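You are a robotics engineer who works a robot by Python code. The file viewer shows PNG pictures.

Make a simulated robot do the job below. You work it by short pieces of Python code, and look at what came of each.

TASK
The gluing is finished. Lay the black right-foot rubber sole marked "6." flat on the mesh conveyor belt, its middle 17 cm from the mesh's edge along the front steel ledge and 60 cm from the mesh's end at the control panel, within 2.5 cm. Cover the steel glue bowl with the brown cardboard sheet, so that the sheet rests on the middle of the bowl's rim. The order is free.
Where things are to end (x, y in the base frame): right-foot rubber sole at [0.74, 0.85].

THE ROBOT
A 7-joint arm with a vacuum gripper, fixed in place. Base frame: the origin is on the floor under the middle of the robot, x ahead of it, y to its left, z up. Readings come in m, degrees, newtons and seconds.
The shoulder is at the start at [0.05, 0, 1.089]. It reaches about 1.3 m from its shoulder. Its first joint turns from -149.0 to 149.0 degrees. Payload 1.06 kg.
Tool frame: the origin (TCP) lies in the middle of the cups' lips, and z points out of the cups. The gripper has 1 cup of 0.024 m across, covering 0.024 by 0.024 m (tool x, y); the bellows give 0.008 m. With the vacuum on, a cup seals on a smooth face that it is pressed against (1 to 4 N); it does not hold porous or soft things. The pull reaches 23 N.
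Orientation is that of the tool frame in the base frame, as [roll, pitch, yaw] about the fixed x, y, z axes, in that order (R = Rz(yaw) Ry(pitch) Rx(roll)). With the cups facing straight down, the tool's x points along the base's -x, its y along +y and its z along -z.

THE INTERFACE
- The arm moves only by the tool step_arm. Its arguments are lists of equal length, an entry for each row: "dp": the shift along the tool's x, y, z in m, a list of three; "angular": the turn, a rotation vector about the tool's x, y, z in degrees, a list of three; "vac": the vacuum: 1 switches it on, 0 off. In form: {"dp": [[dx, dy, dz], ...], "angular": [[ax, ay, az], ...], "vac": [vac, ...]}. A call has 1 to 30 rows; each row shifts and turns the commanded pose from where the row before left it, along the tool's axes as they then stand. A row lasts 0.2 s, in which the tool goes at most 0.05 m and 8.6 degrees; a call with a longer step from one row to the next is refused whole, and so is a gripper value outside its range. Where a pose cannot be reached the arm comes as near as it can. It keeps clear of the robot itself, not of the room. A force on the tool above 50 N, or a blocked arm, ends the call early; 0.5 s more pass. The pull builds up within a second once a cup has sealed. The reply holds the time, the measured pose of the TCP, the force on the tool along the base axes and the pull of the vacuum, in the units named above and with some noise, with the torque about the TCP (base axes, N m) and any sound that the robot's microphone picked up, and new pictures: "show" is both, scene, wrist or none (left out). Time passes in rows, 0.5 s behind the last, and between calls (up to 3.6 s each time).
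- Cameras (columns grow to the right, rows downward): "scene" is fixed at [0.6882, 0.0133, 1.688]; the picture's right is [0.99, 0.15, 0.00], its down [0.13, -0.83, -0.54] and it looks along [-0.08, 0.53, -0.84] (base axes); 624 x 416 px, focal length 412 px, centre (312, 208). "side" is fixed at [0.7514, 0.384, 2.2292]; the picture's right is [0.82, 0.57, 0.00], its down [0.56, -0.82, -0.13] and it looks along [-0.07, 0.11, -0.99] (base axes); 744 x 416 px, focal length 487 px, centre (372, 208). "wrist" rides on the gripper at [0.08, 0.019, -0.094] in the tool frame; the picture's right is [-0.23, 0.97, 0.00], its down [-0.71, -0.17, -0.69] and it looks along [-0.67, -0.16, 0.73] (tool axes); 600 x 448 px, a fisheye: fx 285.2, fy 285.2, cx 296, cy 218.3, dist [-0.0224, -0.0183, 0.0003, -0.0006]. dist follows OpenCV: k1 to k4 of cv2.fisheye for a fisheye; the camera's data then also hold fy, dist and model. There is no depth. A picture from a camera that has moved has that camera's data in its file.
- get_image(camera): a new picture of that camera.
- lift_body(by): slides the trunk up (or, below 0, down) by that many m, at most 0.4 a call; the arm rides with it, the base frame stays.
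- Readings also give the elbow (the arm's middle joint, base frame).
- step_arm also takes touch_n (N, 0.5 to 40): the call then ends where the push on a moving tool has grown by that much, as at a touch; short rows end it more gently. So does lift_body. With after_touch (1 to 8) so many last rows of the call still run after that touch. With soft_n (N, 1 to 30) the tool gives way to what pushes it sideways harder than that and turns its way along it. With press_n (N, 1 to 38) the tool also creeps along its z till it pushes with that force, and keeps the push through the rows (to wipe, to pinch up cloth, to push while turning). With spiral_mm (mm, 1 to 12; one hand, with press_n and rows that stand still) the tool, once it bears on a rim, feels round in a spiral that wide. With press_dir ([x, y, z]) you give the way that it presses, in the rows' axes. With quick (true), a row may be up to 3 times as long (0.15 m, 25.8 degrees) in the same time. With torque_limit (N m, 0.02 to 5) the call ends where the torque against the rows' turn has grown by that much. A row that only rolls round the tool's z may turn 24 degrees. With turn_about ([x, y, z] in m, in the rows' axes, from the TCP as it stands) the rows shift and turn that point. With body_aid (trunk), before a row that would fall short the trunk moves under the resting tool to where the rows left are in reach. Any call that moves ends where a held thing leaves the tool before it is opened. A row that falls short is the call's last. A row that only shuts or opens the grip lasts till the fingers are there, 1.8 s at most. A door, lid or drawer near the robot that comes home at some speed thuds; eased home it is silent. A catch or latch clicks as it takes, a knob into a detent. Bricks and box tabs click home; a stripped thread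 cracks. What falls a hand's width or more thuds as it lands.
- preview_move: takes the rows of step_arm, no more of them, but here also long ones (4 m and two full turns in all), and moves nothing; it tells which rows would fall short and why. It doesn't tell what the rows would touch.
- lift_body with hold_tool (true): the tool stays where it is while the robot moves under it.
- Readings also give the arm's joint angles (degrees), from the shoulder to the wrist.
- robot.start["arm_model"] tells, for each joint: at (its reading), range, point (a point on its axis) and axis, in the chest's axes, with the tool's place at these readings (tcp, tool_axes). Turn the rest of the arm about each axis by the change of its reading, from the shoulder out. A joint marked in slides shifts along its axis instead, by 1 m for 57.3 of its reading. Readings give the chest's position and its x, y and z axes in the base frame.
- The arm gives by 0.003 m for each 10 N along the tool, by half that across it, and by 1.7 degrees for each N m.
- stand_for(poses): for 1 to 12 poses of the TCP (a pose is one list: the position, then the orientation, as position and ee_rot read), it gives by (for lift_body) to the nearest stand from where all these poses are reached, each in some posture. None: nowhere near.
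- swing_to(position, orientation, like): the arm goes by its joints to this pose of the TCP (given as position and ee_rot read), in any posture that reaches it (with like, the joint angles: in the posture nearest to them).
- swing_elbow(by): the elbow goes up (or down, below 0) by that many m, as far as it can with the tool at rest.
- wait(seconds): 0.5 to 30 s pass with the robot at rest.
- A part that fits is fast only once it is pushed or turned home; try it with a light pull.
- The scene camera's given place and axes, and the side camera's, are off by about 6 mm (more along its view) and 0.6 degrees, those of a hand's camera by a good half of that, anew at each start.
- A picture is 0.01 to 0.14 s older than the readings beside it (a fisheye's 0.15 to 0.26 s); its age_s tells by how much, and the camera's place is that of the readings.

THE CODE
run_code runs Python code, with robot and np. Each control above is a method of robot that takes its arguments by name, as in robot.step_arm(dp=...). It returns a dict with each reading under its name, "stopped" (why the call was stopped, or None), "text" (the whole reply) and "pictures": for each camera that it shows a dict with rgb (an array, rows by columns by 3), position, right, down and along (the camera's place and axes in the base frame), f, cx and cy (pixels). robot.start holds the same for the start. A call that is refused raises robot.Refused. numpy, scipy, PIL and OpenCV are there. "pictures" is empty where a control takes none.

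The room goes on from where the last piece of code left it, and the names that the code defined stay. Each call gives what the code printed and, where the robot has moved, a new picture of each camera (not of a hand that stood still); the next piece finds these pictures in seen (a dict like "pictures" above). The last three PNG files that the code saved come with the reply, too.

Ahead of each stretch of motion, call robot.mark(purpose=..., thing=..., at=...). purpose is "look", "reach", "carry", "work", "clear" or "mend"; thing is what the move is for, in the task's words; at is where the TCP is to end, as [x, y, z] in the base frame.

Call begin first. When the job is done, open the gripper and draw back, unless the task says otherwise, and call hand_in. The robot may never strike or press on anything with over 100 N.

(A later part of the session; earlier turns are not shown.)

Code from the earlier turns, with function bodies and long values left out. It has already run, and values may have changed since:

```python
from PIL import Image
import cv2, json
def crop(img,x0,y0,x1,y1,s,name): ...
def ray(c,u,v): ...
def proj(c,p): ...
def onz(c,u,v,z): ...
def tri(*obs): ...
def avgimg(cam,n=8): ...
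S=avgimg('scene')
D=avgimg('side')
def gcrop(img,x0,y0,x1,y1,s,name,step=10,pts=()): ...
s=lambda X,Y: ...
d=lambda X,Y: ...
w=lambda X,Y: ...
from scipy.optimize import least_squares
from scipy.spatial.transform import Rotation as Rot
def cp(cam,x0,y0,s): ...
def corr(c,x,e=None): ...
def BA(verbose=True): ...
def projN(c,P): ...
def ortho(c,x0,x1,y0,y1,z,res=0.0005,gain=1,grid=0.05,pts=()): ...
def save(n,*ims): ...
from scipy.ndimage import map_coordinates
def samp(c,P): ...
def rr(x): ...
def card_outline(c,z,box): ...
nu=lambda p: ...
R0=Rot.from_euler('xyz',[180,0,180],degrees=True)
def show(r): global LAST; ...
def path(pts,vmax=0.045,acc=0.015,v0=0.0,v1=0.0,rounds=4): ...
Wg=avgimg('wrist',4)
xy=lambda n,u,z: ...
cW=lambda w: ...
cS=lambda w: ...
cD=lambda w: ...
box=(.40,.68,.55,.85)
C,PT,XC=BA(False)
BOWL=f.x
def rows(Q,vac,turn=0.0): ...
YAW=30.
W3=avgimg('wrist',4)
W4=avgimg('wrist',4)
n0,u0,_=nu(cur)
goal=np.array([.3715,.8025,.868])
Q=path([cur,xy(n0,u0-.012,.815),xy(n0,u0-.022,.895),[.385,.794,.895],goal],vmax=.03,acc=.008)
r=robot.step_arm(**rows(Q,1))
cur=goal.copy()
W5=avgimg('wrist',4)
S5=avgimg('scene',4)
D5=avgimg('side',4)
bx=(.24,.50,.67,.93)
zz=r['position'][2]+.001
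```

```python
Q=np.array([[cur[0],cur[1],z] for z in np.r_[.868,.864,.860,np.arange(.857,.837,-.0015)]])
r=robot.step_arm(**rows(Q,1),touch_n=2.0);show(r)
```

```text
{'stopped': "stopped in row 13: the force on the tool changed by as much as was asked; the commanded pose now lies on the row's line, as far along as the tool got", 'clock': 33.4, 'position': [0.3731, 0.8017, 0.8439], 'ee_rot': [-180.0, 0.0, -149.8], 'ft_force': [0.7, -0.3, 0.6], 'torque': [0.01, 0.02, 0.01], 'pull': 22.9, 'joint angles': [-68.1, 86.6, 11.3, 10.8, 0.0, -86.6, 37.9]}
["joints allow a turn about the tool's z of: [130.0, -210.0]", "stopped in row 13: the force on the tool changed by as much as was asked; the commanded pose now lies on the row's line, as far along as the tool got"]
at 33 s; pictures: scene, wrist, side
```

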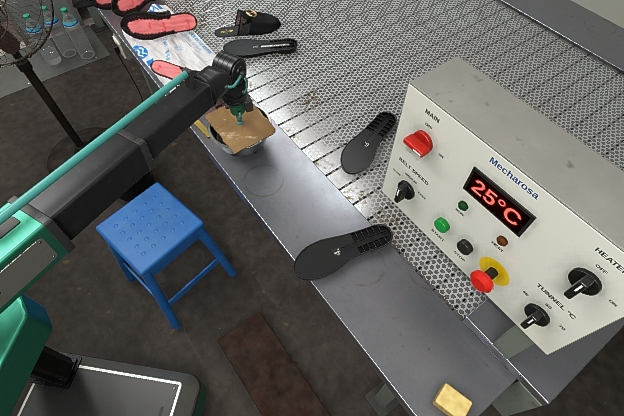

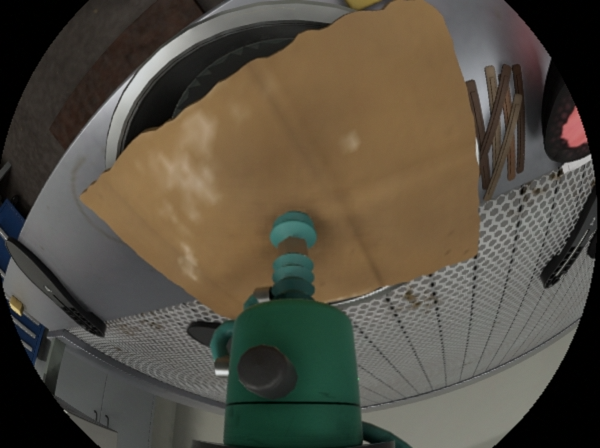

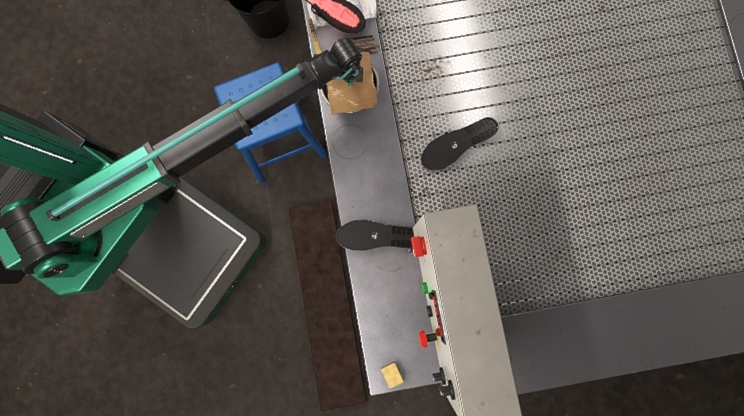

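```python
cur=np.array([.372,.802,.844]);goal=np.array([.29,.66,.98])
Q=np.vstack([[cur]*4,path([cur,cur+[0,0,.09],goal],vmax=.04,acc=.008)])
robot.mark(purpose='clear',thing='brown cardboard sheet',at=goal.tolist())
r=robot.step_arm(**rows(Q,0));show(r);cur=goal.copy()
W6=avgimg('wrist',4);S6=avgimg('scene',6);D6=avgimg('side',6)
ring=[(BOWL[0]+.089*np.cos(a),BOWL[1]+.089*np.sin(a)) for a in np.arange(0,6.28,.2)]+[BOWL]
save('a.png',*[ortho(c,*bx,.85,pts=ring) for c in (cS(S6),cD(D6),cW(W6))])
print([card_outline(c,.85,bx) for c in (cS(S6),cD(D6))])
im=ortho(cD(D6),.62,.86,.70,1.0,.787,grid=0);m=cv2.morphologyEx((im.mean(2)<85).astype(np.uint8),cv2.MORPH_OPEN,np.ones((25,25)))
ct=max(cv2.findContours(m,cv2.RETR_EXTERNAL,cv2.CHAIN_APPROX_NONE)[0],key=cv2.contourArea);M=cv2.moments(ct);rc=cv2.minAreaRect(ct)
print('sole box middle',.62+rc[0][0]*.0005,1-rc[0][1]*.0005,'centroid',.62+M['m10']/M['m00']*.0005,1-M['m01']/M['m00']*.0005)
save('c.png',np.clip(np.abs(D6['rgb'].astype(int)-D['rgb'])*3,0,255).astype(np.uint8),np.clip(np.abs(S6['rgb'].astype(int)-S['rgb'])*3,0,255).astype(np.uint8))
```

```text
{'stopped': None, 'clock': 37.4, 'position': [0.2903, 0.6582, 0.9815], 'ee_rot': [-180.0, 0.1, -149.8], 'ft_force': [-0.7, 0.4, 0.8], 'torque': [0.04, 0.0, -0.02], 'pull': 0.0, 'joint angles': [-70.0, 96.9, 6.7, 6.2, -0.1, -96.9, 39.8]}
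["joints allow a turn about the tool's z of: [130.0, -210.0]"]
[(array([0.2759, 0.768 ]), array([0.2895, 0.7758]), array([0.2105, 0.099 ]), 90.0), (array([0.2844, 0.7131]), array([0.2995, 0.7343]), array([0.1275, 0.119 ]), 90.0)]
sole box middle 0.7344486312866211 0.8543629760742187 centroid 0.7355482160842152 0.8449607920236568
at 37 s; pictures: scene, wrist, side, a.png, c.png
```

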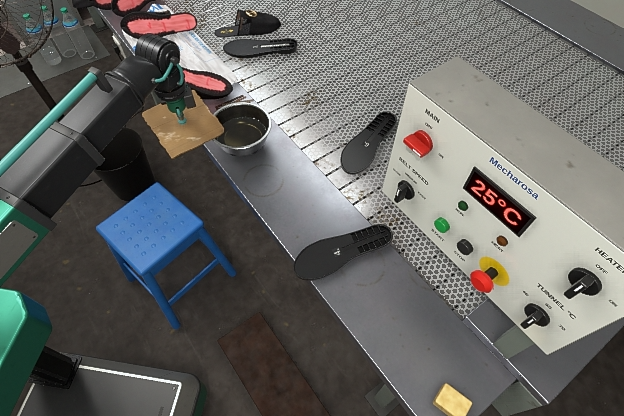

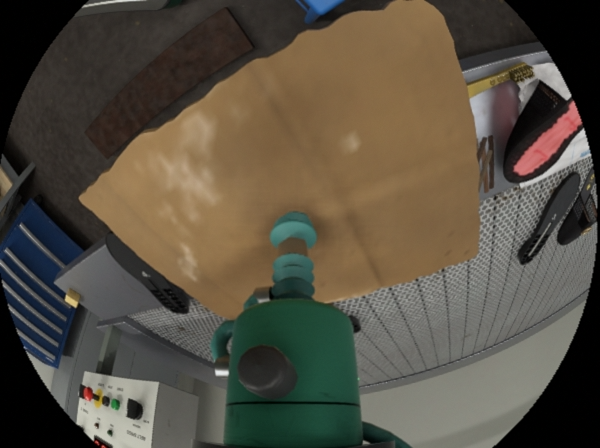

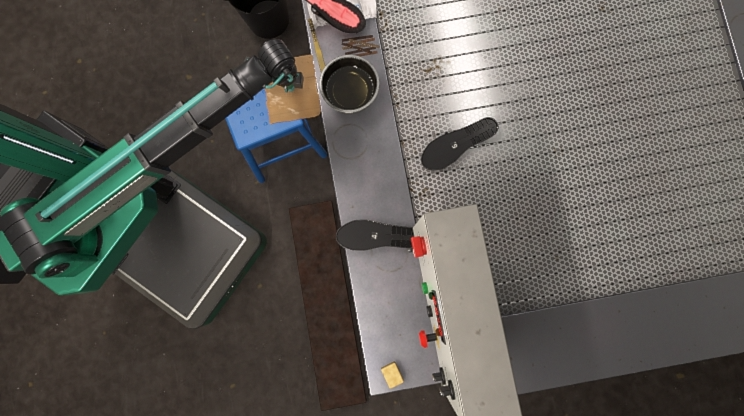

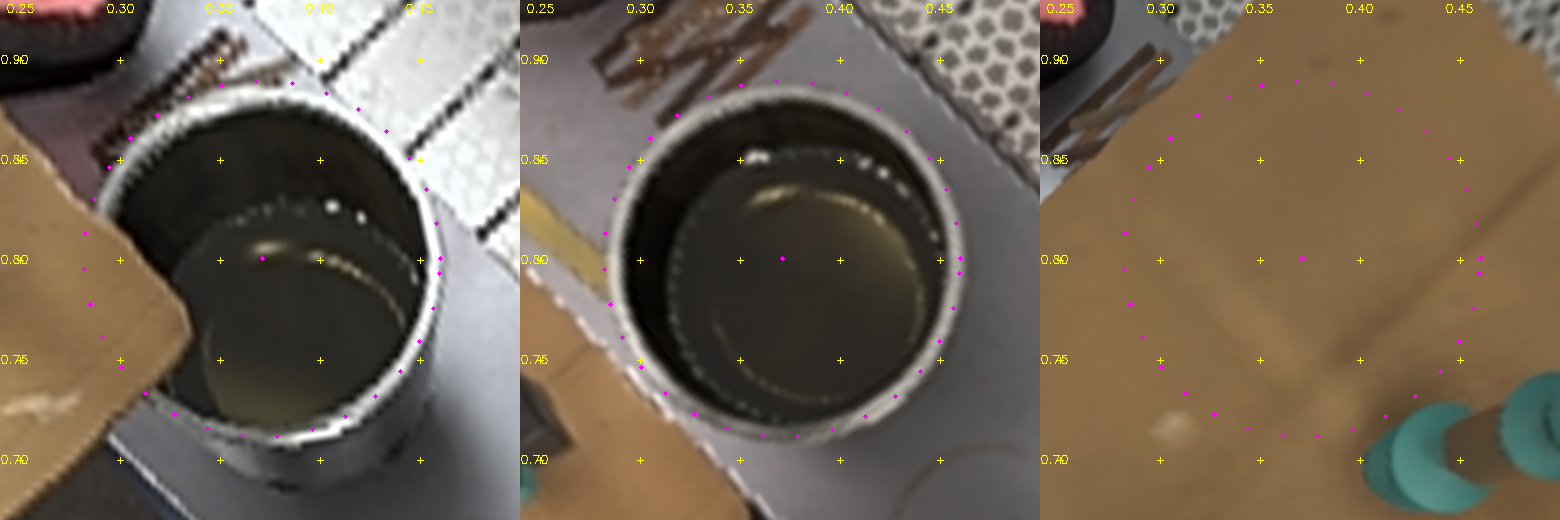

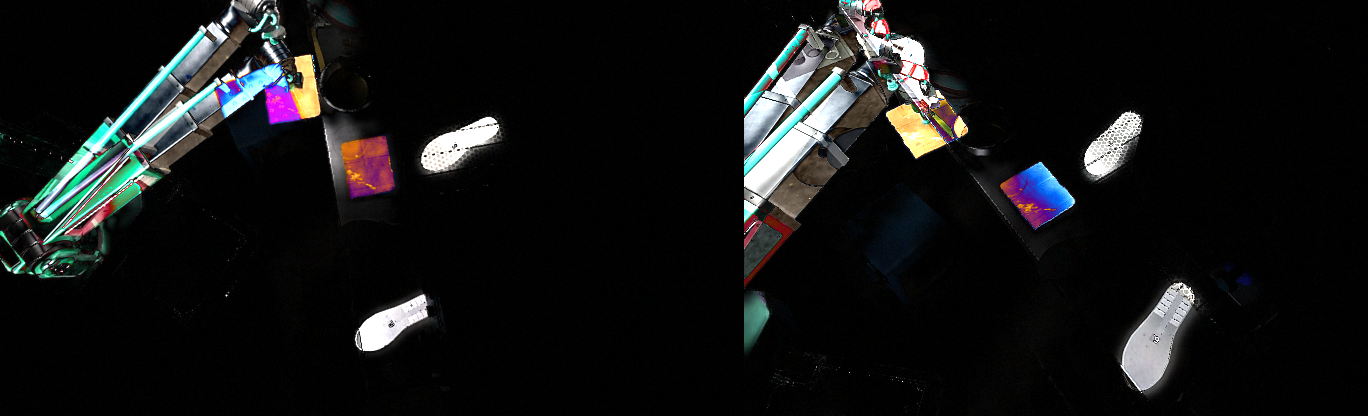

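```python
goal=np.array([.372,.802,.858])
robot.mark(purpose='mend',thing='brown cardboard sheet',at=[.372,.802,.844])
cur=np.array([.2903,.6592,.9805])
Q=np.vstack([[cur]*2,path([cur,[.372,.802,.92],goal],vmax=.035,acc=.007)])
r=robot.step_arm(**rows(Q,1));show(r);cur=goal.copy()
W5=avgimg('wrist',4);S5=avgimg('scene',4);D5=avgimg('side',4)
zz=r['position'][2]+.006
save('a.png',*[ortho(c,*bx,zz,pts=[BOWL]) for c in (cS(S5),cD(D5),cW(W5))])
```

```text
{'stopped': None, 'clock': 41.4, 'position': [0.3735, 0.8024, 0.8579], 'ee_rot': [-179.9, 0.0, -149.9], 'ft_force': [0.4, -0.7, 0.5], 'torque': [0.03, -0.01, 0.01], 'pull': 22.6, 'joint angles': [-68.1, 87.5, 11.2, 10.8, -0.1, -87.5, 38.0]}
["joints allow a turn about the tool's z of: [130.0, -210.0]"]
at 41 s; pictures: scene, wrist, side, a.png
```

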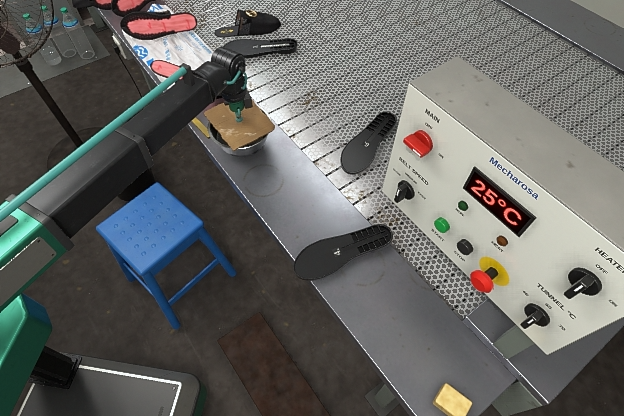

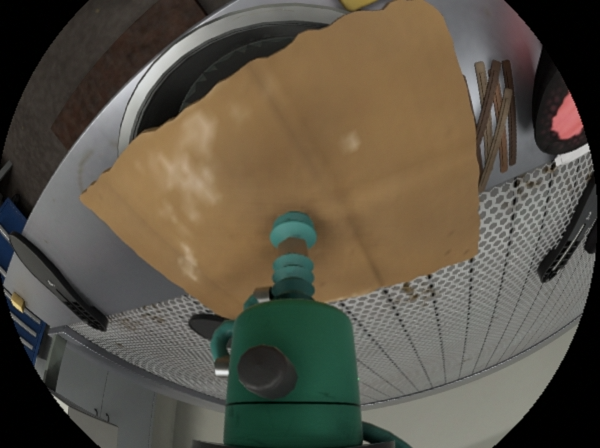

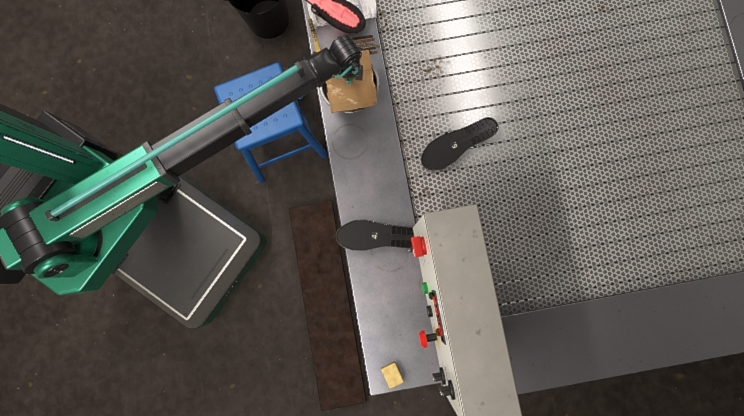

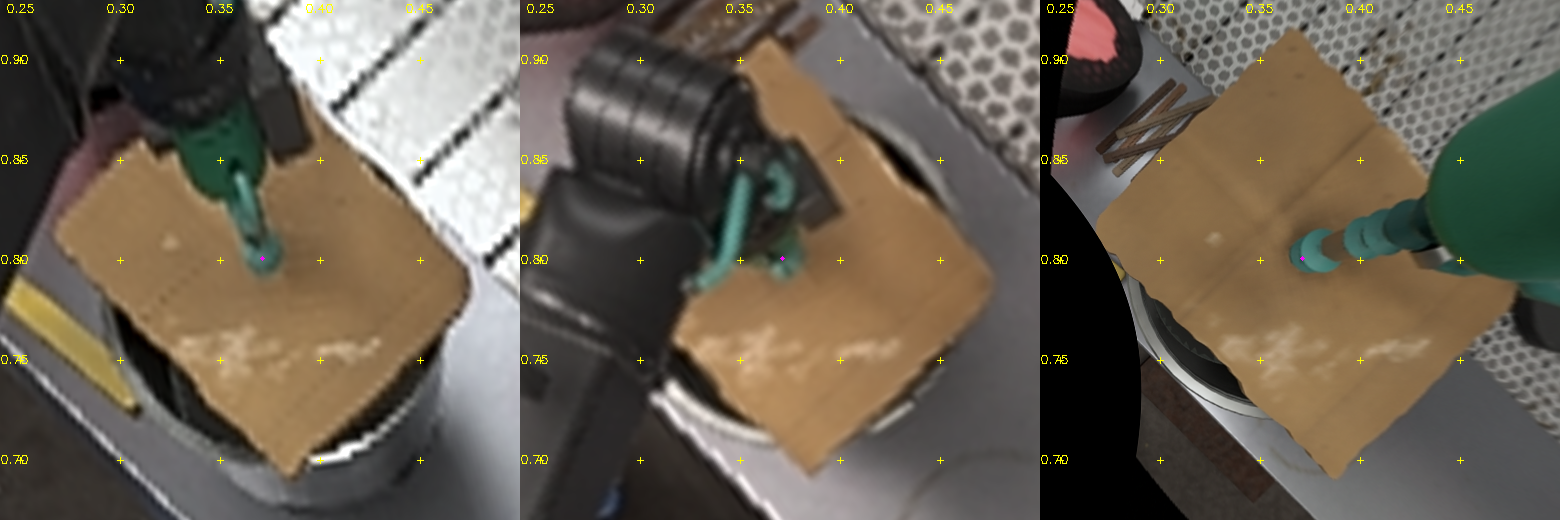

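```python
Q=np.array([cur]+[[.3712,.802,z] for z in np.r_[.854,.851,np.arange(.8485,.838,-.0015)]])
r=robot.step_arm(**rows(Q,1),touch_n=2.0);show(r)
cur=np.array([.3712,.802,r['position'][2]])
if cur[2]<.847:
    r=robot.step_arm(**rows(np.array([cur]*3),0));show(r)
    r=robot.wait(seconds=8);show(r)
    Wv=avgimg('wrist',2);Image.fromarray(Wv['rgb']).save('a.png')
    robot.mark(purpose='clear',thing='brown cardboard sheet',at=(cur+[0,0,.012]).tolist())
    Q=np.array([cur+[0,0,z] for z in (0,.002,.005,.009,.012)])
    r=robot.step_arm(**rows(Q,0));show(r);cur=Q[-1].copy()
```

```text
{'stopped': "stopped in row 8: the force on the tool changed by as much as was asked; the commanded pose now lies on the row's line, as far along as the tool got", 'clock': 43.5, 'position': [0.3717, 0.8025, 0.8451], 'ee_rot': [-180.0, 0.0, -149.8], 'ft_force': [-0.1, -1.1, 0.4], 'torque': [-0.02, 0.0, 0.01], 'pull': 22.5, 'joint angles': [-68.2, 86.6, 11.3, 10.8, -0.1, -86.6, 38.1]}
["joints allow a turn about the tool's z of: [130.0, -210.0]", "stopped in row 8: the force on the tool changed by as much as was asked; the commanded pose now lies on the row's line, as far along as the tool got"]
{'stopped': None, 'clock': 44.5, 'position': [0.3709, 0.8021, 0.8435], 'ee_rot': [-179.9, 0.0, -149.9], 'ft_force': [0.0, -0.2, -0.3], 'torque': [0.01, 0.0, -0.02], 'pull': 0.0, 'joint angles': [-68.2, 86.6, 11.3, 10.8, -0.1, -86.6, 38.0]}
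['mean force: [0.1, -0.05, 0.19]', "joints allow a turn about the tool's z of: [130.0, -210.0]"]
{'stopped': None, 'clock': 52.5, 'position': [0.3709, 0.8021, 0.8436], 'ee_rot': [-179.9, 0.0, -149.9], 'ft_force': [0.2, -0.6, -0.5], 'torque': [-0.03, -0.02, -0.01], 'pull': 0.1, 'joint angles': [-68.2, 86.6, 11.3, 10.8, -0.1, -86.6, 38.0]}
['mean force: [-0.05, -0.06, -0.05]']
{'stopped': None, 'clock': 53.6, 'position': [0.3711, 0.8027, 0.8569], 'ee_rot': [-180.0, 0.1, -149.9], 'ft_force': [-0.1, -0.1, -0.7], 'torque': [0.0, -0.03, 0.01], 'pull': 0.1, 'joint angles': [-68.2, 87.3, 11.2, 10.8, -0.1, -87.3, 38.0]}
["joints allow a turn about the tool's z of: [130.0, -210.0]"]
at 54 s; pictures: scene, wrist, side, a.png
```

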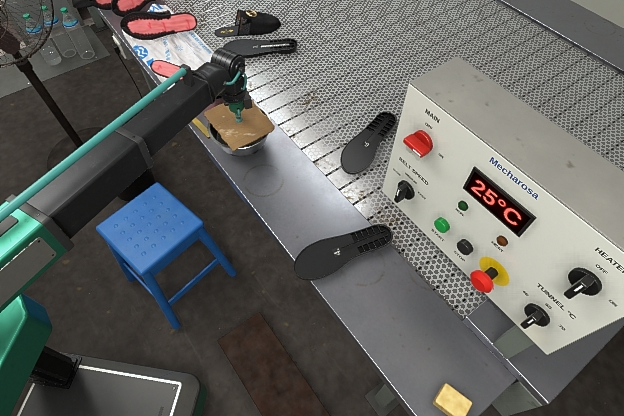

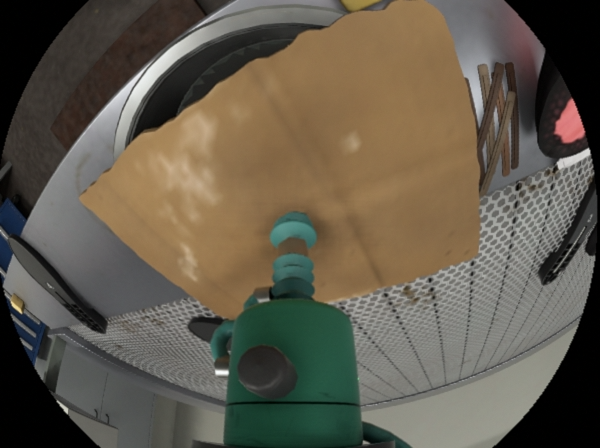

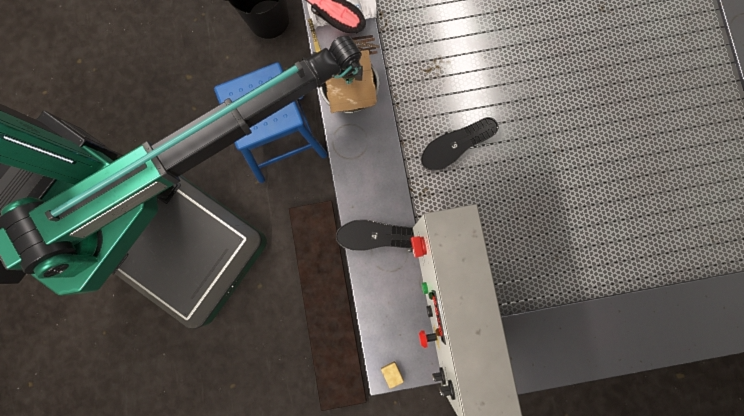

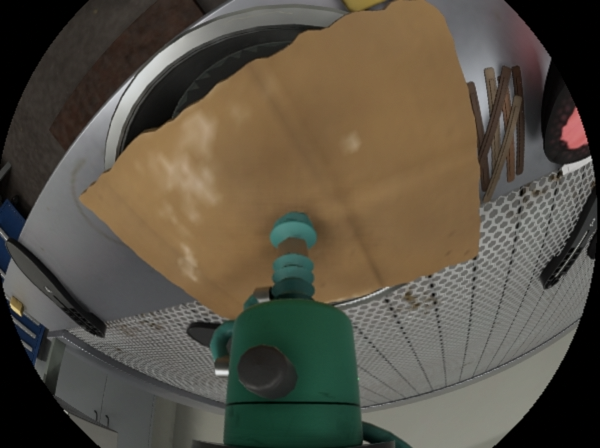

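```python
robot.mark(purpose='mend',thing='brown cardboard sheet',at=[.3712,.802,.846])
Q=np.array([cur-[0,0,z] for z in (0,.004,.008,.011,.0125)])
r=robot.step_arm(**rows(Q,0),touch_n=2.0);show(r);cur=Q[-1].copy()
Rt=Rot.from_euler('z',YAW,degrees=True)*R0
nv=np.array([.70711,.70711,0]);uv_=np.array([-.70711,.70711,0])
ax=Rt.inv().apply(-uv_);piv=Rt.inv().apply(-.012*nv+[0,0,.006])
N=6
kw=dict(dp=[[0,0,0]]*N,angular=[(ax*2.5).tolist()]*N,vac=[0]*N)
r=robot.step_arm(**kw,turn_about=piv.tolist(),torque_limit=.15);show(r)
S7=avgimg('scene',4);gcrop(S7['rgb'],180,50,300,170,7,'a.png')
```

```text
{'stopped': None, 'clock': 54.8, 'position': [0.3703, 0.8013, 0.8454], 'ee_rot': [-179.9, 0.0, -149.9], 'ft_force': [-0.4, 0.1, 0.3], 'torque': [0.01, -0.02, 0.0], 'pull': 0.0, 'joint angles': [-68.2, 86.6, 11.3, 10.8, -0.1, -86.6, 38.0]}
["joints allow a turn about the tool's z of: [130.0, -210.0]"]
{'stopped': None, 'clock': 56.4, 'position': [0.3734, 0.8039, 0.8479], 'ee_rot': [176.1, 14.3, -150.3], 'ft_force': [-0.4, 0.2, -0.2], 'torque': [-0.02, 0.04, 0.06], 'pull': 0.0, 'joint angles': [-69.5, 86.2, 10.0, 9.6, -6.3, -72.6, 40.5]}
["joints allow a turn about the tool's z of: [130.0, -210.0]"]
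at 56 s; pictures: scene, wrist, side, a.png
```

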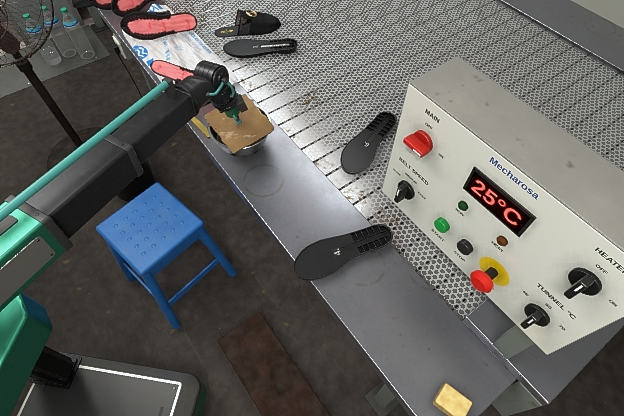

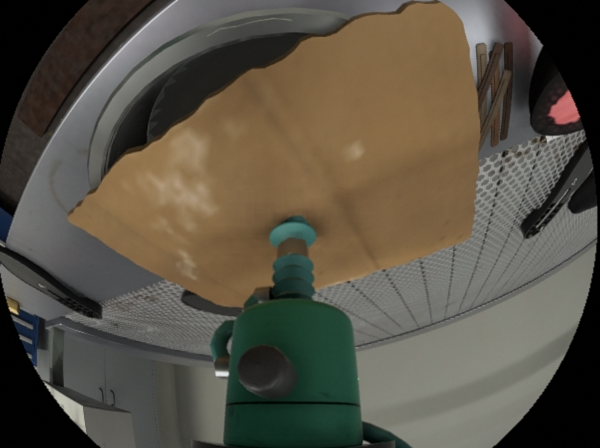

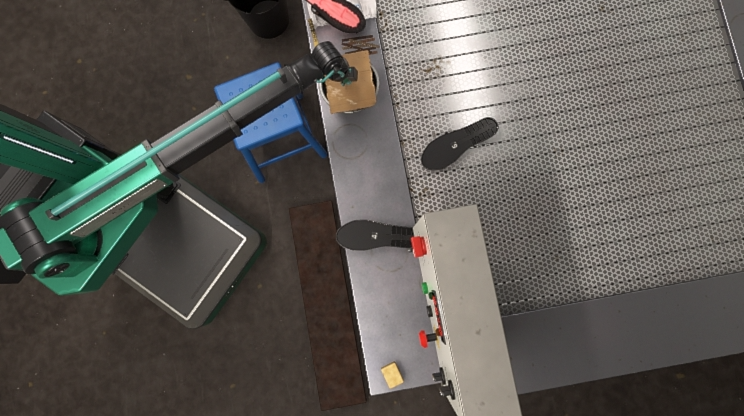

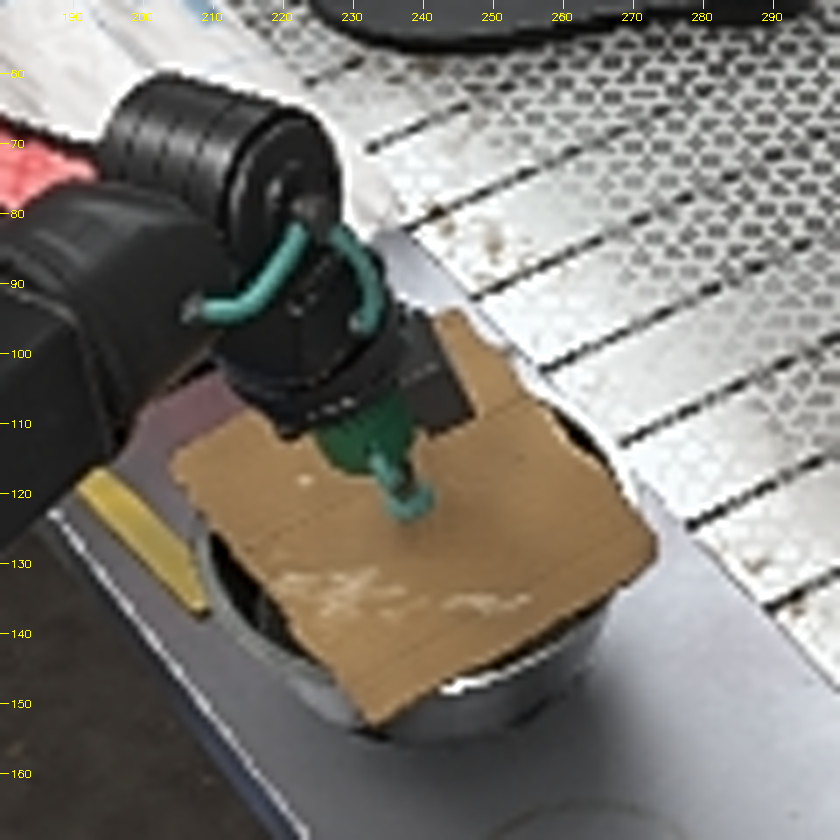

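```python
Rt2=Rot.from_rotvec(-uv_*np.radians(15))*Rt
cur=np.array(r['position'])
robot.mark(purpose='clear',thing='brown cardboard sheet',at=(cur+[0,0,.02]).tolist())
dz=[.002,.004,.005,.005,.004]
r=robot.step_arm(dp=[Rt2.inv().apply([0,0,z]).tolist() for z in dz],angular=[[0,0,0]]*5,vac=[0]*5);show(r);cur=cur+[0,0,.02]
W6=avgimg('wrist',4);S6=avgimg('scene',4);D6=avgimg('side',4)
save('a.png',*[ortho(c,*bx,.85,pts=ring) for c in (cS(S6),cD(D6),cW(W6))])
```

```text
{'stopped': None, 'clock': 57.8, 'position': [0.3714, 0.8044, 0.867], 'ee_rot': [176.1, 14.3, -150.3], 'ft_force': [-0.4, -0.8, -0.9], 'torque': [0.0, -0.01, -0.03], 'pull': 0.1, 'joint angles': [-69.5, 87.5, 10.0, 9.5, -6.2, -74.0, 40.3]}
["joints allow a turn about the tool's z of: [130.0, -210.0]"]
at 58 s; pictures: scene, wrist, side, a.png
```

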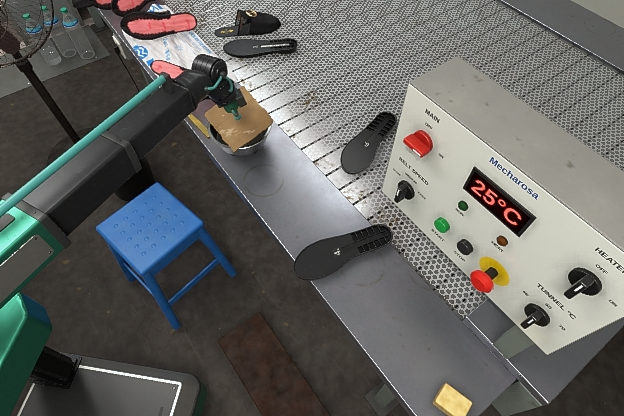

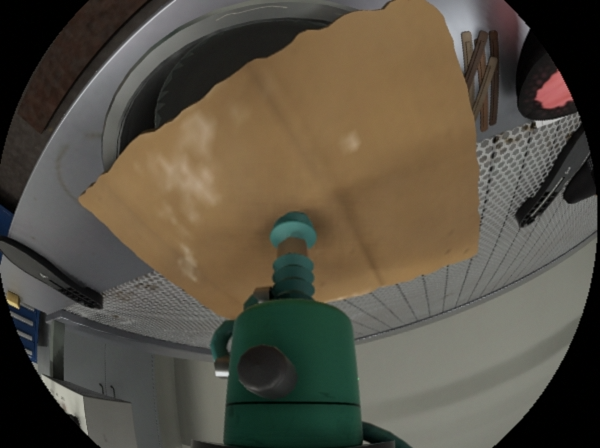

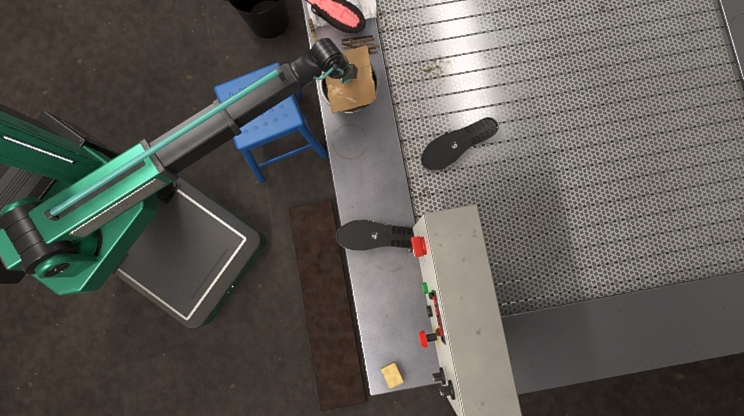

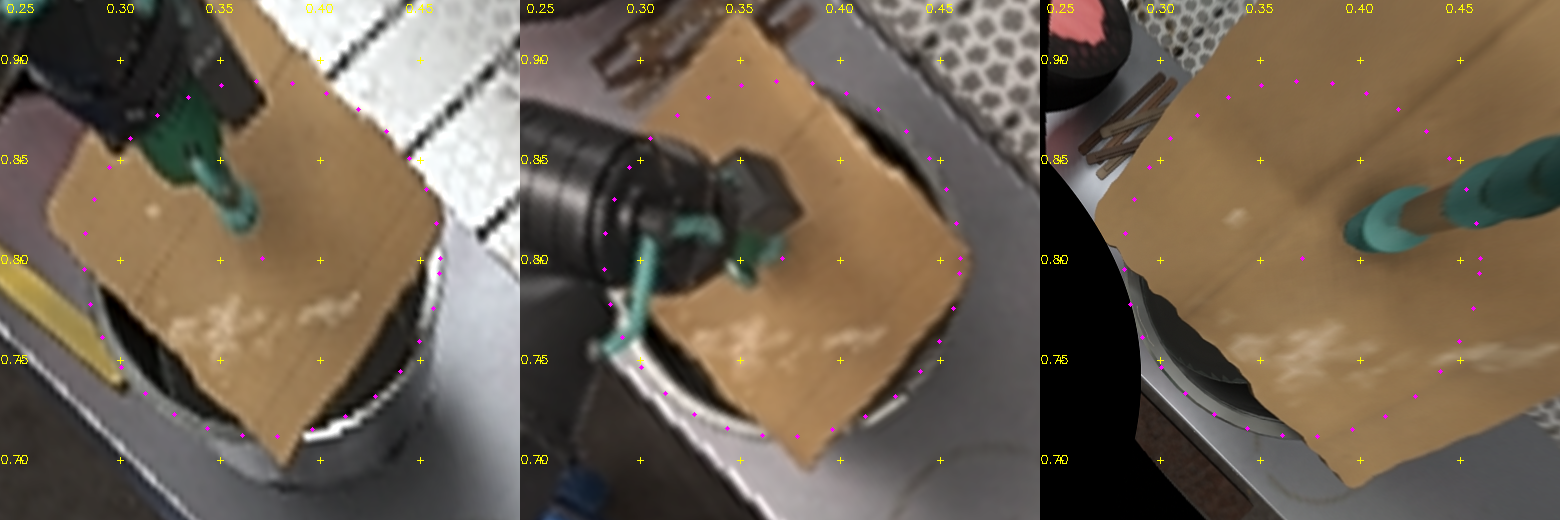

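```python
c3=cW(W3)
gx,gy=np.meshgrid(np.arange(-.064,.064,.001),np.arange(-.08,.08,.001))
cen=np.array([.531,.703,.782]);Pl=gx.reshape(-1,1)*nv+gy.reshape(-1,1)*uv_
def hp(img):
    g=np.log(img.astype(np.float32).mean(2)+5);return cv2.GaussianBlur(g,(0,0),1.2)-cv2.GaussianBlur(g,(0,0),5)
uv3=projN(c3,cen+Pl);ok=~((abs(uv3[:,0]-293)<52)&(uv3[:,1]>165))&(uv3[:,1]>12)
Pl=Pl[ok];T3=map_coordinates(hp(W3['rgb']),[uv3[ok,1]-.5,uv3[ok,0]-.5],order=1)
def cmask(img):
    im=img.astype(np.float32);m=((im[...,0]-im[...,2])>0.25*im[...,0]+4).astype(np.uint8)
    m=cv2.morphologyEx(m,cv2.MORPH_OPEN,np.ones((3,3)));n,l,st,_=cv2.connectedComponentsWithStats(m);return l==l[120,300]
from scipy.ndimage import distance_transform_edt as edt, binary_fill_holes
m3=binary_fill_holes(cmask(W3['rgb']));ct=cv2.findContours(m3.astype(np.uint8),0,1)[0][0][:,0]
ct=np.array([p for p in ct if p[1]>6 and not(abs(p[0]-285)<70 and p[1]>185) and not (p[0]>420 and 40<p[1]<175)])
E=np.array([onz(c3,p[0]+.5,p[1]+.5,.782) for p in ct])-cen
tcp3=np.array([.5312,.7032,.7962])
def fit(Wx,x0=None):
    H=hp(Wx['rgb']);m=binary_fill_holes(cmask(Wx['rgb']));sd=edt(~m)-edt(m)+m
    def rs(x):
        Rr=Rot.from_rotvec(x[3:]);u=projN(c3,cen+x[:3]+Rr.apply(Pl))-.5;e=projN(c3,cen+x[:3]+Rr.apply(E))-.5
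        return np.r_[(map_coordinates(H,[u[:,1],u[:,0]],order=1,mode='nearest')-T3)*20,map_coordinates(sd,[e[:,1],e[:,0]],order=1,mode='nearest')*.5]
    f=least_squares(rs,[0,0,.02,0,0,0] if x0 is None else x0,x_scale=[.001]*3+[.01]*3,loss='soft_l1',diff_step=None)
    return f
for nme,Wx in [('sealed on ledge',W4),('vac on, air',W5),('vac off, on rim',Wv),('now',W6)]:
    f=fit(Wx);print(nme,'middle-TCP mm',((cen+f.x[:3]-tcp3)*1000).round(2),'deg',np.degrees(f.x[3:]).round(2),round(f.cost))
save('a.png',*[cv2.resize(w_['rgb'][180:300,250:340],None,fx=4,fy=4,interpolation=cv2.INTER_CUBIC) for w_ in (W3,Wg,W4,Wv,W6)])
```

```text
sealed on ledge middle-TCP mm [-0.37  0.77  8.93] deg [-0.1  -0.01 -1.35] 218
vac on, air middle-TCP mm [-0.49  0.64  9.35] deg [-0.09  0.37 -1.24] 428
vac off, on rim middle-TCP mm [-0.56  0.77  9.85] deg [ 0.06 -0.01 -1.27] 340
now middle-TCP mm [-0.49  0.61  9.7 ] deg [-0.31  0.07 -1.13] 503
at 58 s; pictures: a.png
```

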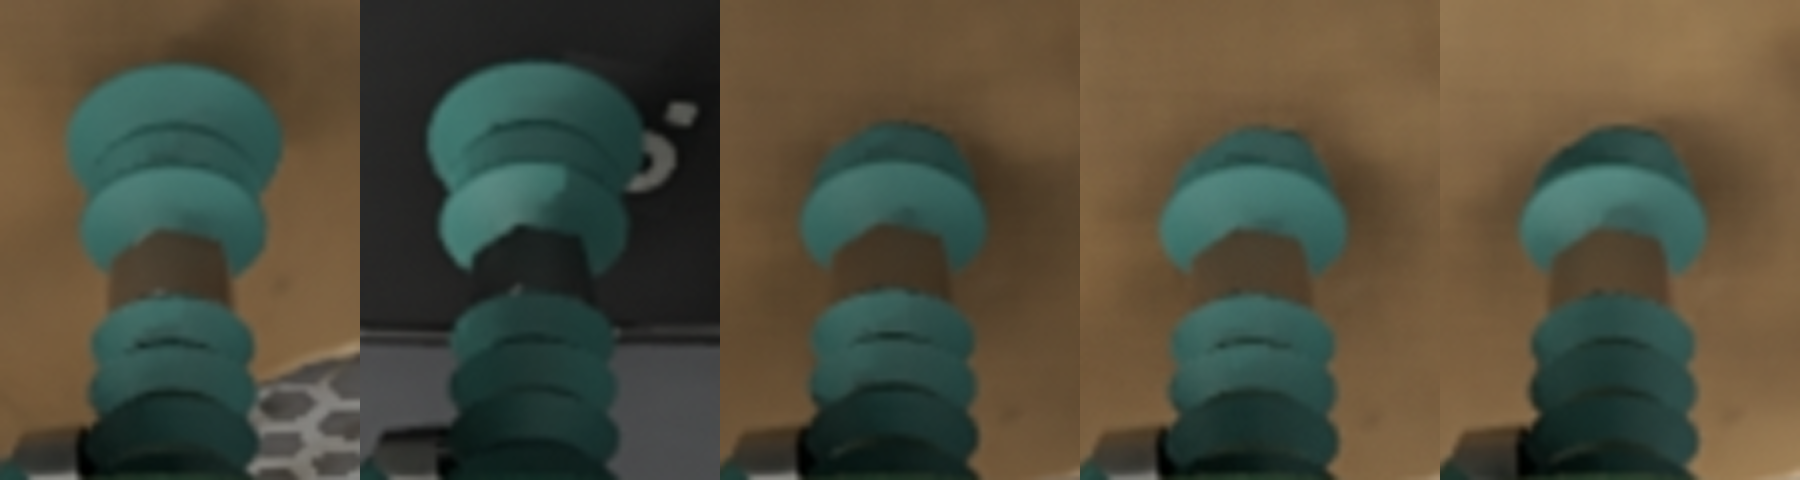

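```python
from scipy.spatial.transform import Slerp
HP=0.005
Rc=Rt2; pc=np.array([.3722,.8042,.8672])   # commanded TCP pose
def lean(th): return Rot.from_rotvec(nv*np.radians(th))*Rt     # top leans to -u
def prow(piv1,R1,n,vac=0,about=np.array([0,0,-HP])):
    p0=pc+Rc.apply(about);t=np.linspace(0,1,n+1);t=.5*t+.5*(3*t**2-2*t**3)
    Rs=Slerp([0,1],Rot.concatenate([Rc,R1]))(t);Ps=[p0+(np.array(piv1)-p0)*tt-R_.apply(about) for tt,R_ in zip(t,Rs)]
    kw=dict(dp=[Rs[i].inv().apply(Ps[i+1]-Ps[i]).tolist() for i in range(n)],angular=[(Rs[i].inv()*Rs[i+1]).as_rotvec(degrees=True).tolist() for i in range(n)],vac=[vac]*n)
    return kw,Ps[-1],R1
def go(piv1,R1,n,vac=0,still=3,about=np.array([0,0,-HP]),**opt):
    global pc,Rc
    kw,p1,R1=prow(piv1,R1,n,vac,about)
    for k,z in (('dp',[0,0,0]),('angular',[0,0,0]),('vac',vac)): kw[k]+=[z]*still
    r=robot.step_arm(**kw,**opt);show(r)
    if r['stopped']: pc=np.array(r['position']);Rc=Rot.from_euler('xyz',r['ee_rot'],degrees=True)
    else: pc,Rc=p1,R1
    return r
print(lean(40).apply([0,0,-1]))
PV=np.array([.3712,.802,.854])
print(robot.preview_move(**prow(PV,lean(78),20)[0])['text'])
robot.mark(purpose='mend',thing='brown cardboard sheet',at=prow(PV,lean(40),10)[1].tolist())
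r=go(PV,lean(40),11,touch_n=5)
def look(z=.85):
    global W6,S6,D6
    W6=avgimg('wrist',4);S6=avgimg('scene',4);D6=avgimg('side',4)
    save('a.png',*[ortho(c,*bx,z,pts=ring) for c in (cS(S6),cD(D6),cW(W6))])
    save('b.png',cv2.resize(W6['rgb'][160:320,213:373],None,fx=4,fy=4,interpolation=cv2.INTER_CUBIC),cv2.resize(S6['rgb'][70:198,190:318],None,fx=5,fy=5,interpolation=cv2.INTER_CUBIC))
look()
```

```text
[ 0.4545212 -0.4545212  0.7660424]
every row is in reach
{'stopped': None, 'clock': 60.8, 'position': [0.3684, 0.8042, 0.853], 'ee_rot': [141.2, -9.6, -146.6], 'ft_force': [-1.3, 0.6, 3.6], 'torque': [-0.29, -0.16, 0.01], 'pull': 0.1, 'joint angles': [-60.4, 83.8, 10.2, 9.8, 39.6, -75.5, 23.0]}
['mean force: [-0.83, 0.65, 3.7]', "joints allow a turn about the tool's z of: [150.0, -190.0]"]
at 61 s; pictures: scene, wrist, side, a.png, b.png
```

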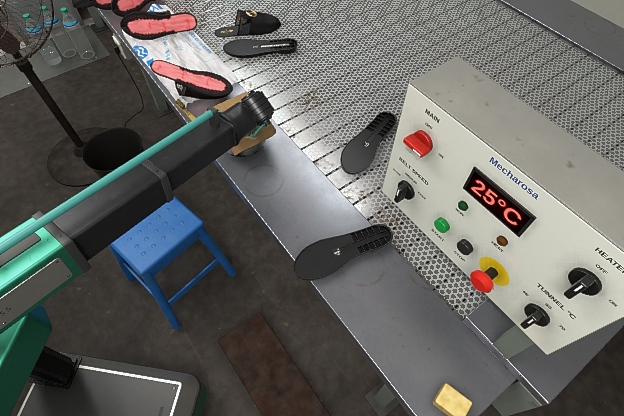

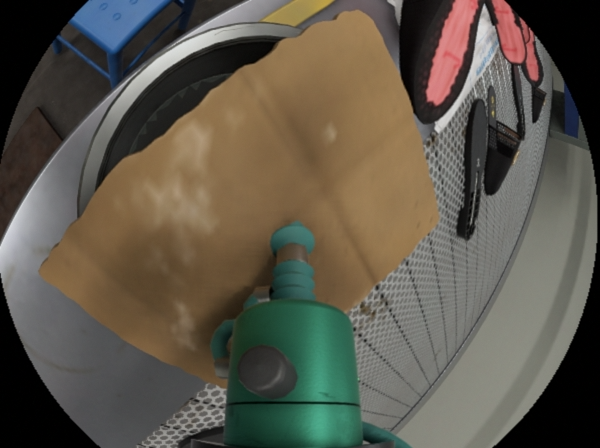

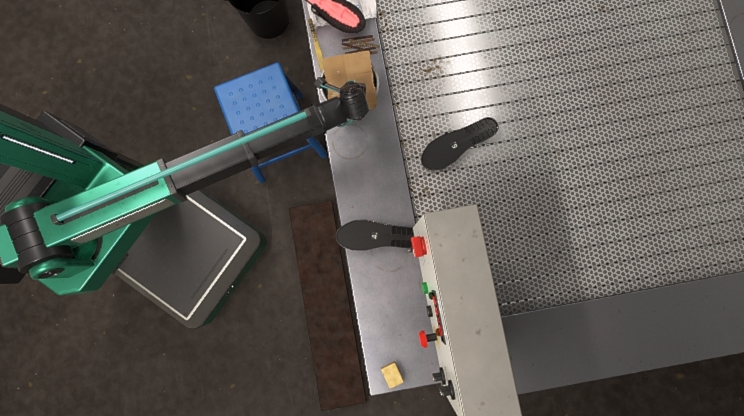

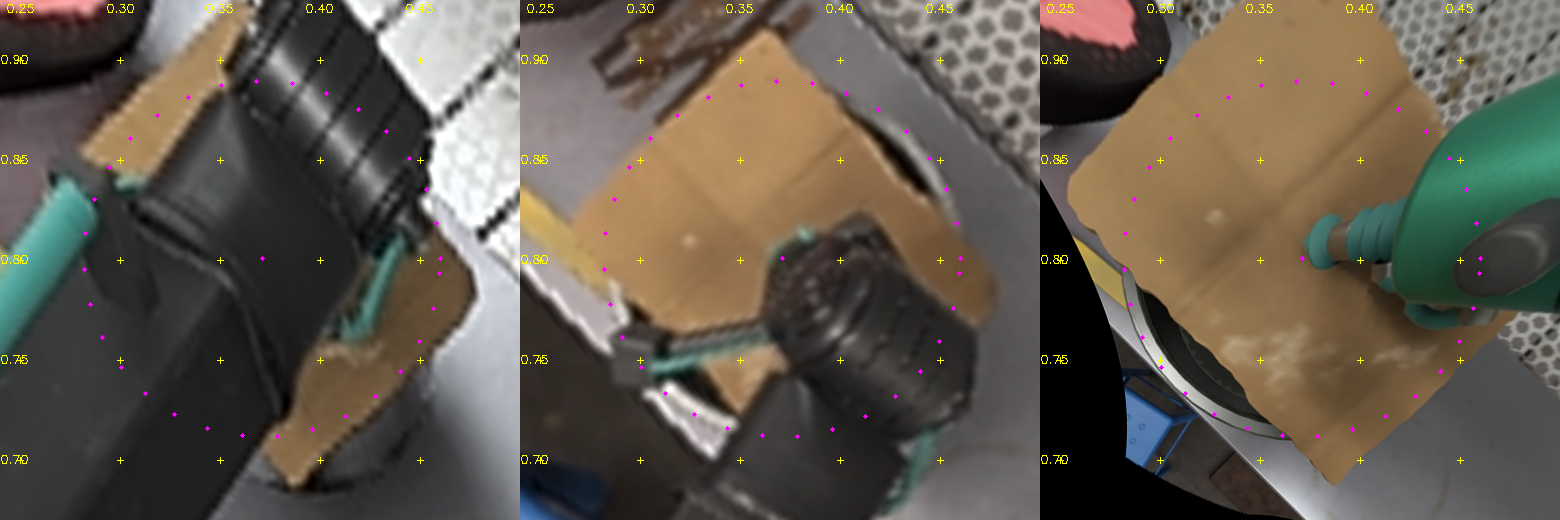

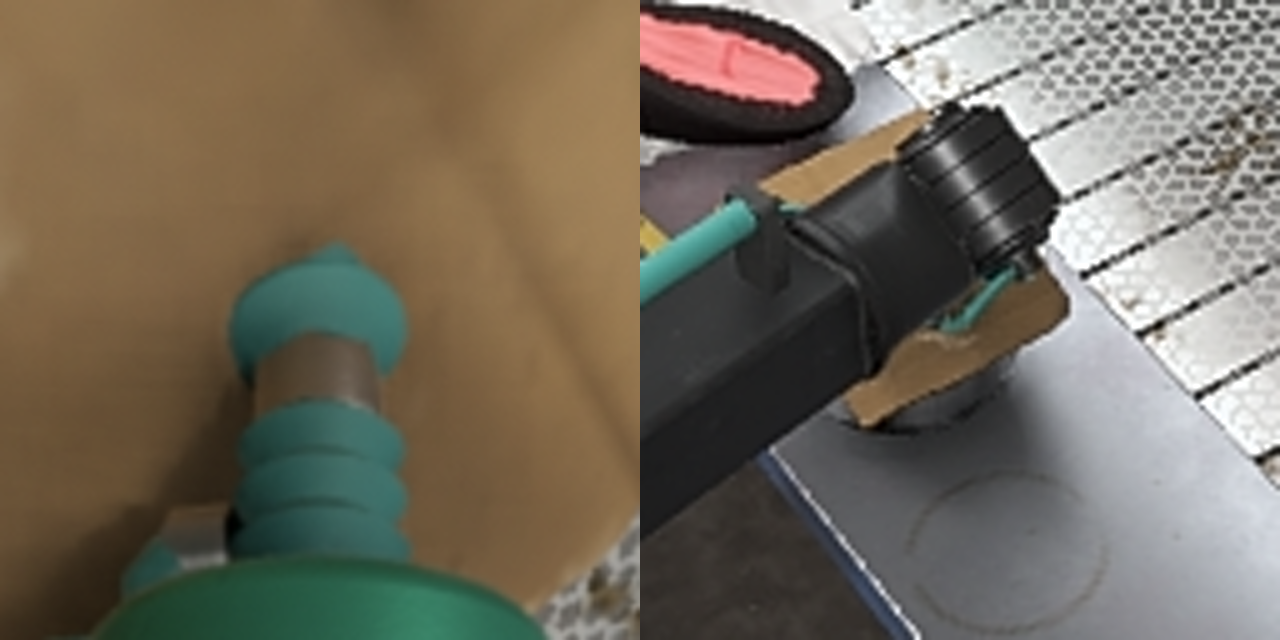

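```python
def pnp(px,cam):
    # model points from the W3 picture
    ref={'c1':(99.5,174),'c2':(465,222),'dot':(337,114),'crease':(377,256),'streak':(203,247)}
    M={k:onz(c3,*v,.782)-cen for k,v in ref.items()}
    f=least_squares(lambda x:np.concatenate([proj(c3,cen+x[:3]+Rot.from_rotvec(x[3:]).apply(M[k]))-px[k] for k in px]),[0,0,.02,0,0,0],x_scale=[.001]*3+[.01]*3)
    return f
def rep(n,x):
    nrm=Rot.from_rotvec(x[3:]).apply([0,0,1]);m=cen+x[:3]-tcp3
    print(n,'mid',(m*1000).round(1),'rot',np.degrees(x[3:]).round(1),'axis crossing mm',round(1000*m@nrm/nrm[2],1),'normal dist of TCP',round(1000*m@nrm,1))
f=pnp({'c1':(68,214),'c2':(472,236),'dot':(354,150),'crease':(380,270),'streak':(189,281)},None);rep('15deg',f.x);print(f.fun.round(1))
f=pnp({'c1':(39,270),'c2':(440,221),'dot':(331,133),'crease':(376,283),'streak':(185,350)},None);rep('40deg',f.x);print(f.fun.round(1))
f=fit(W6,f.x);rep('40 fit',f.x)
gcrop(W6['rgb'],0,0,340,300,3,'a.png',20,[proj(cW(W6),[BOWL[0]+rr_*np.cos(a),BOWL[1]+rr_*np.sin(a),.8455])-.5 for a in np.arange(0,6.28,.1) for rr_ in (.081,.089)])
save('b.png',*[cv2.resize(d_['rgb'][40:125,305:395],None,fx=7,fy=7,interpolation=cv2.INTER_CUBIC) for d_ in (D,D6)])
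gcrop(Wv['rgb'],60,0,400,300,3,'c.png',20,[proj(cW(Wv),[BOWL[0]+rr_*np.cos(a),BOWL[1]+rr_*np.sin(a),.8455])-.5 for a in np.arange(0,6.28,.1) for rr_ in (.081,.089)])
```

```text
15deg mid [-1.1  0.3 10.8] rot [-7.5  6.  -1.6] axis crossing mm 10.7 normal dist of TCP 10.6
[-1.9  2.5 -1.1  1.4  0.  -2.1 -1.   2.5  3.6 -3.6]
40deg mid [ 0.3  0.2 17.4] rot [-21.2 -23.9  -1.5] axis crossing mm 17.3 normal dist of TCP 14.7
[-3.5  0.7 -0.1 -0.5 -1.3  0.3 -0.1  3.7  4.6 -4.1]
40 fit mid [ 0.6  0.8 16.2] rot [-21.4 -24.3  -1. ] axis crossing mm 16.2 normal dist of TCP 13.7
at 61 s; pictures: a.png, b.png, c.png
```

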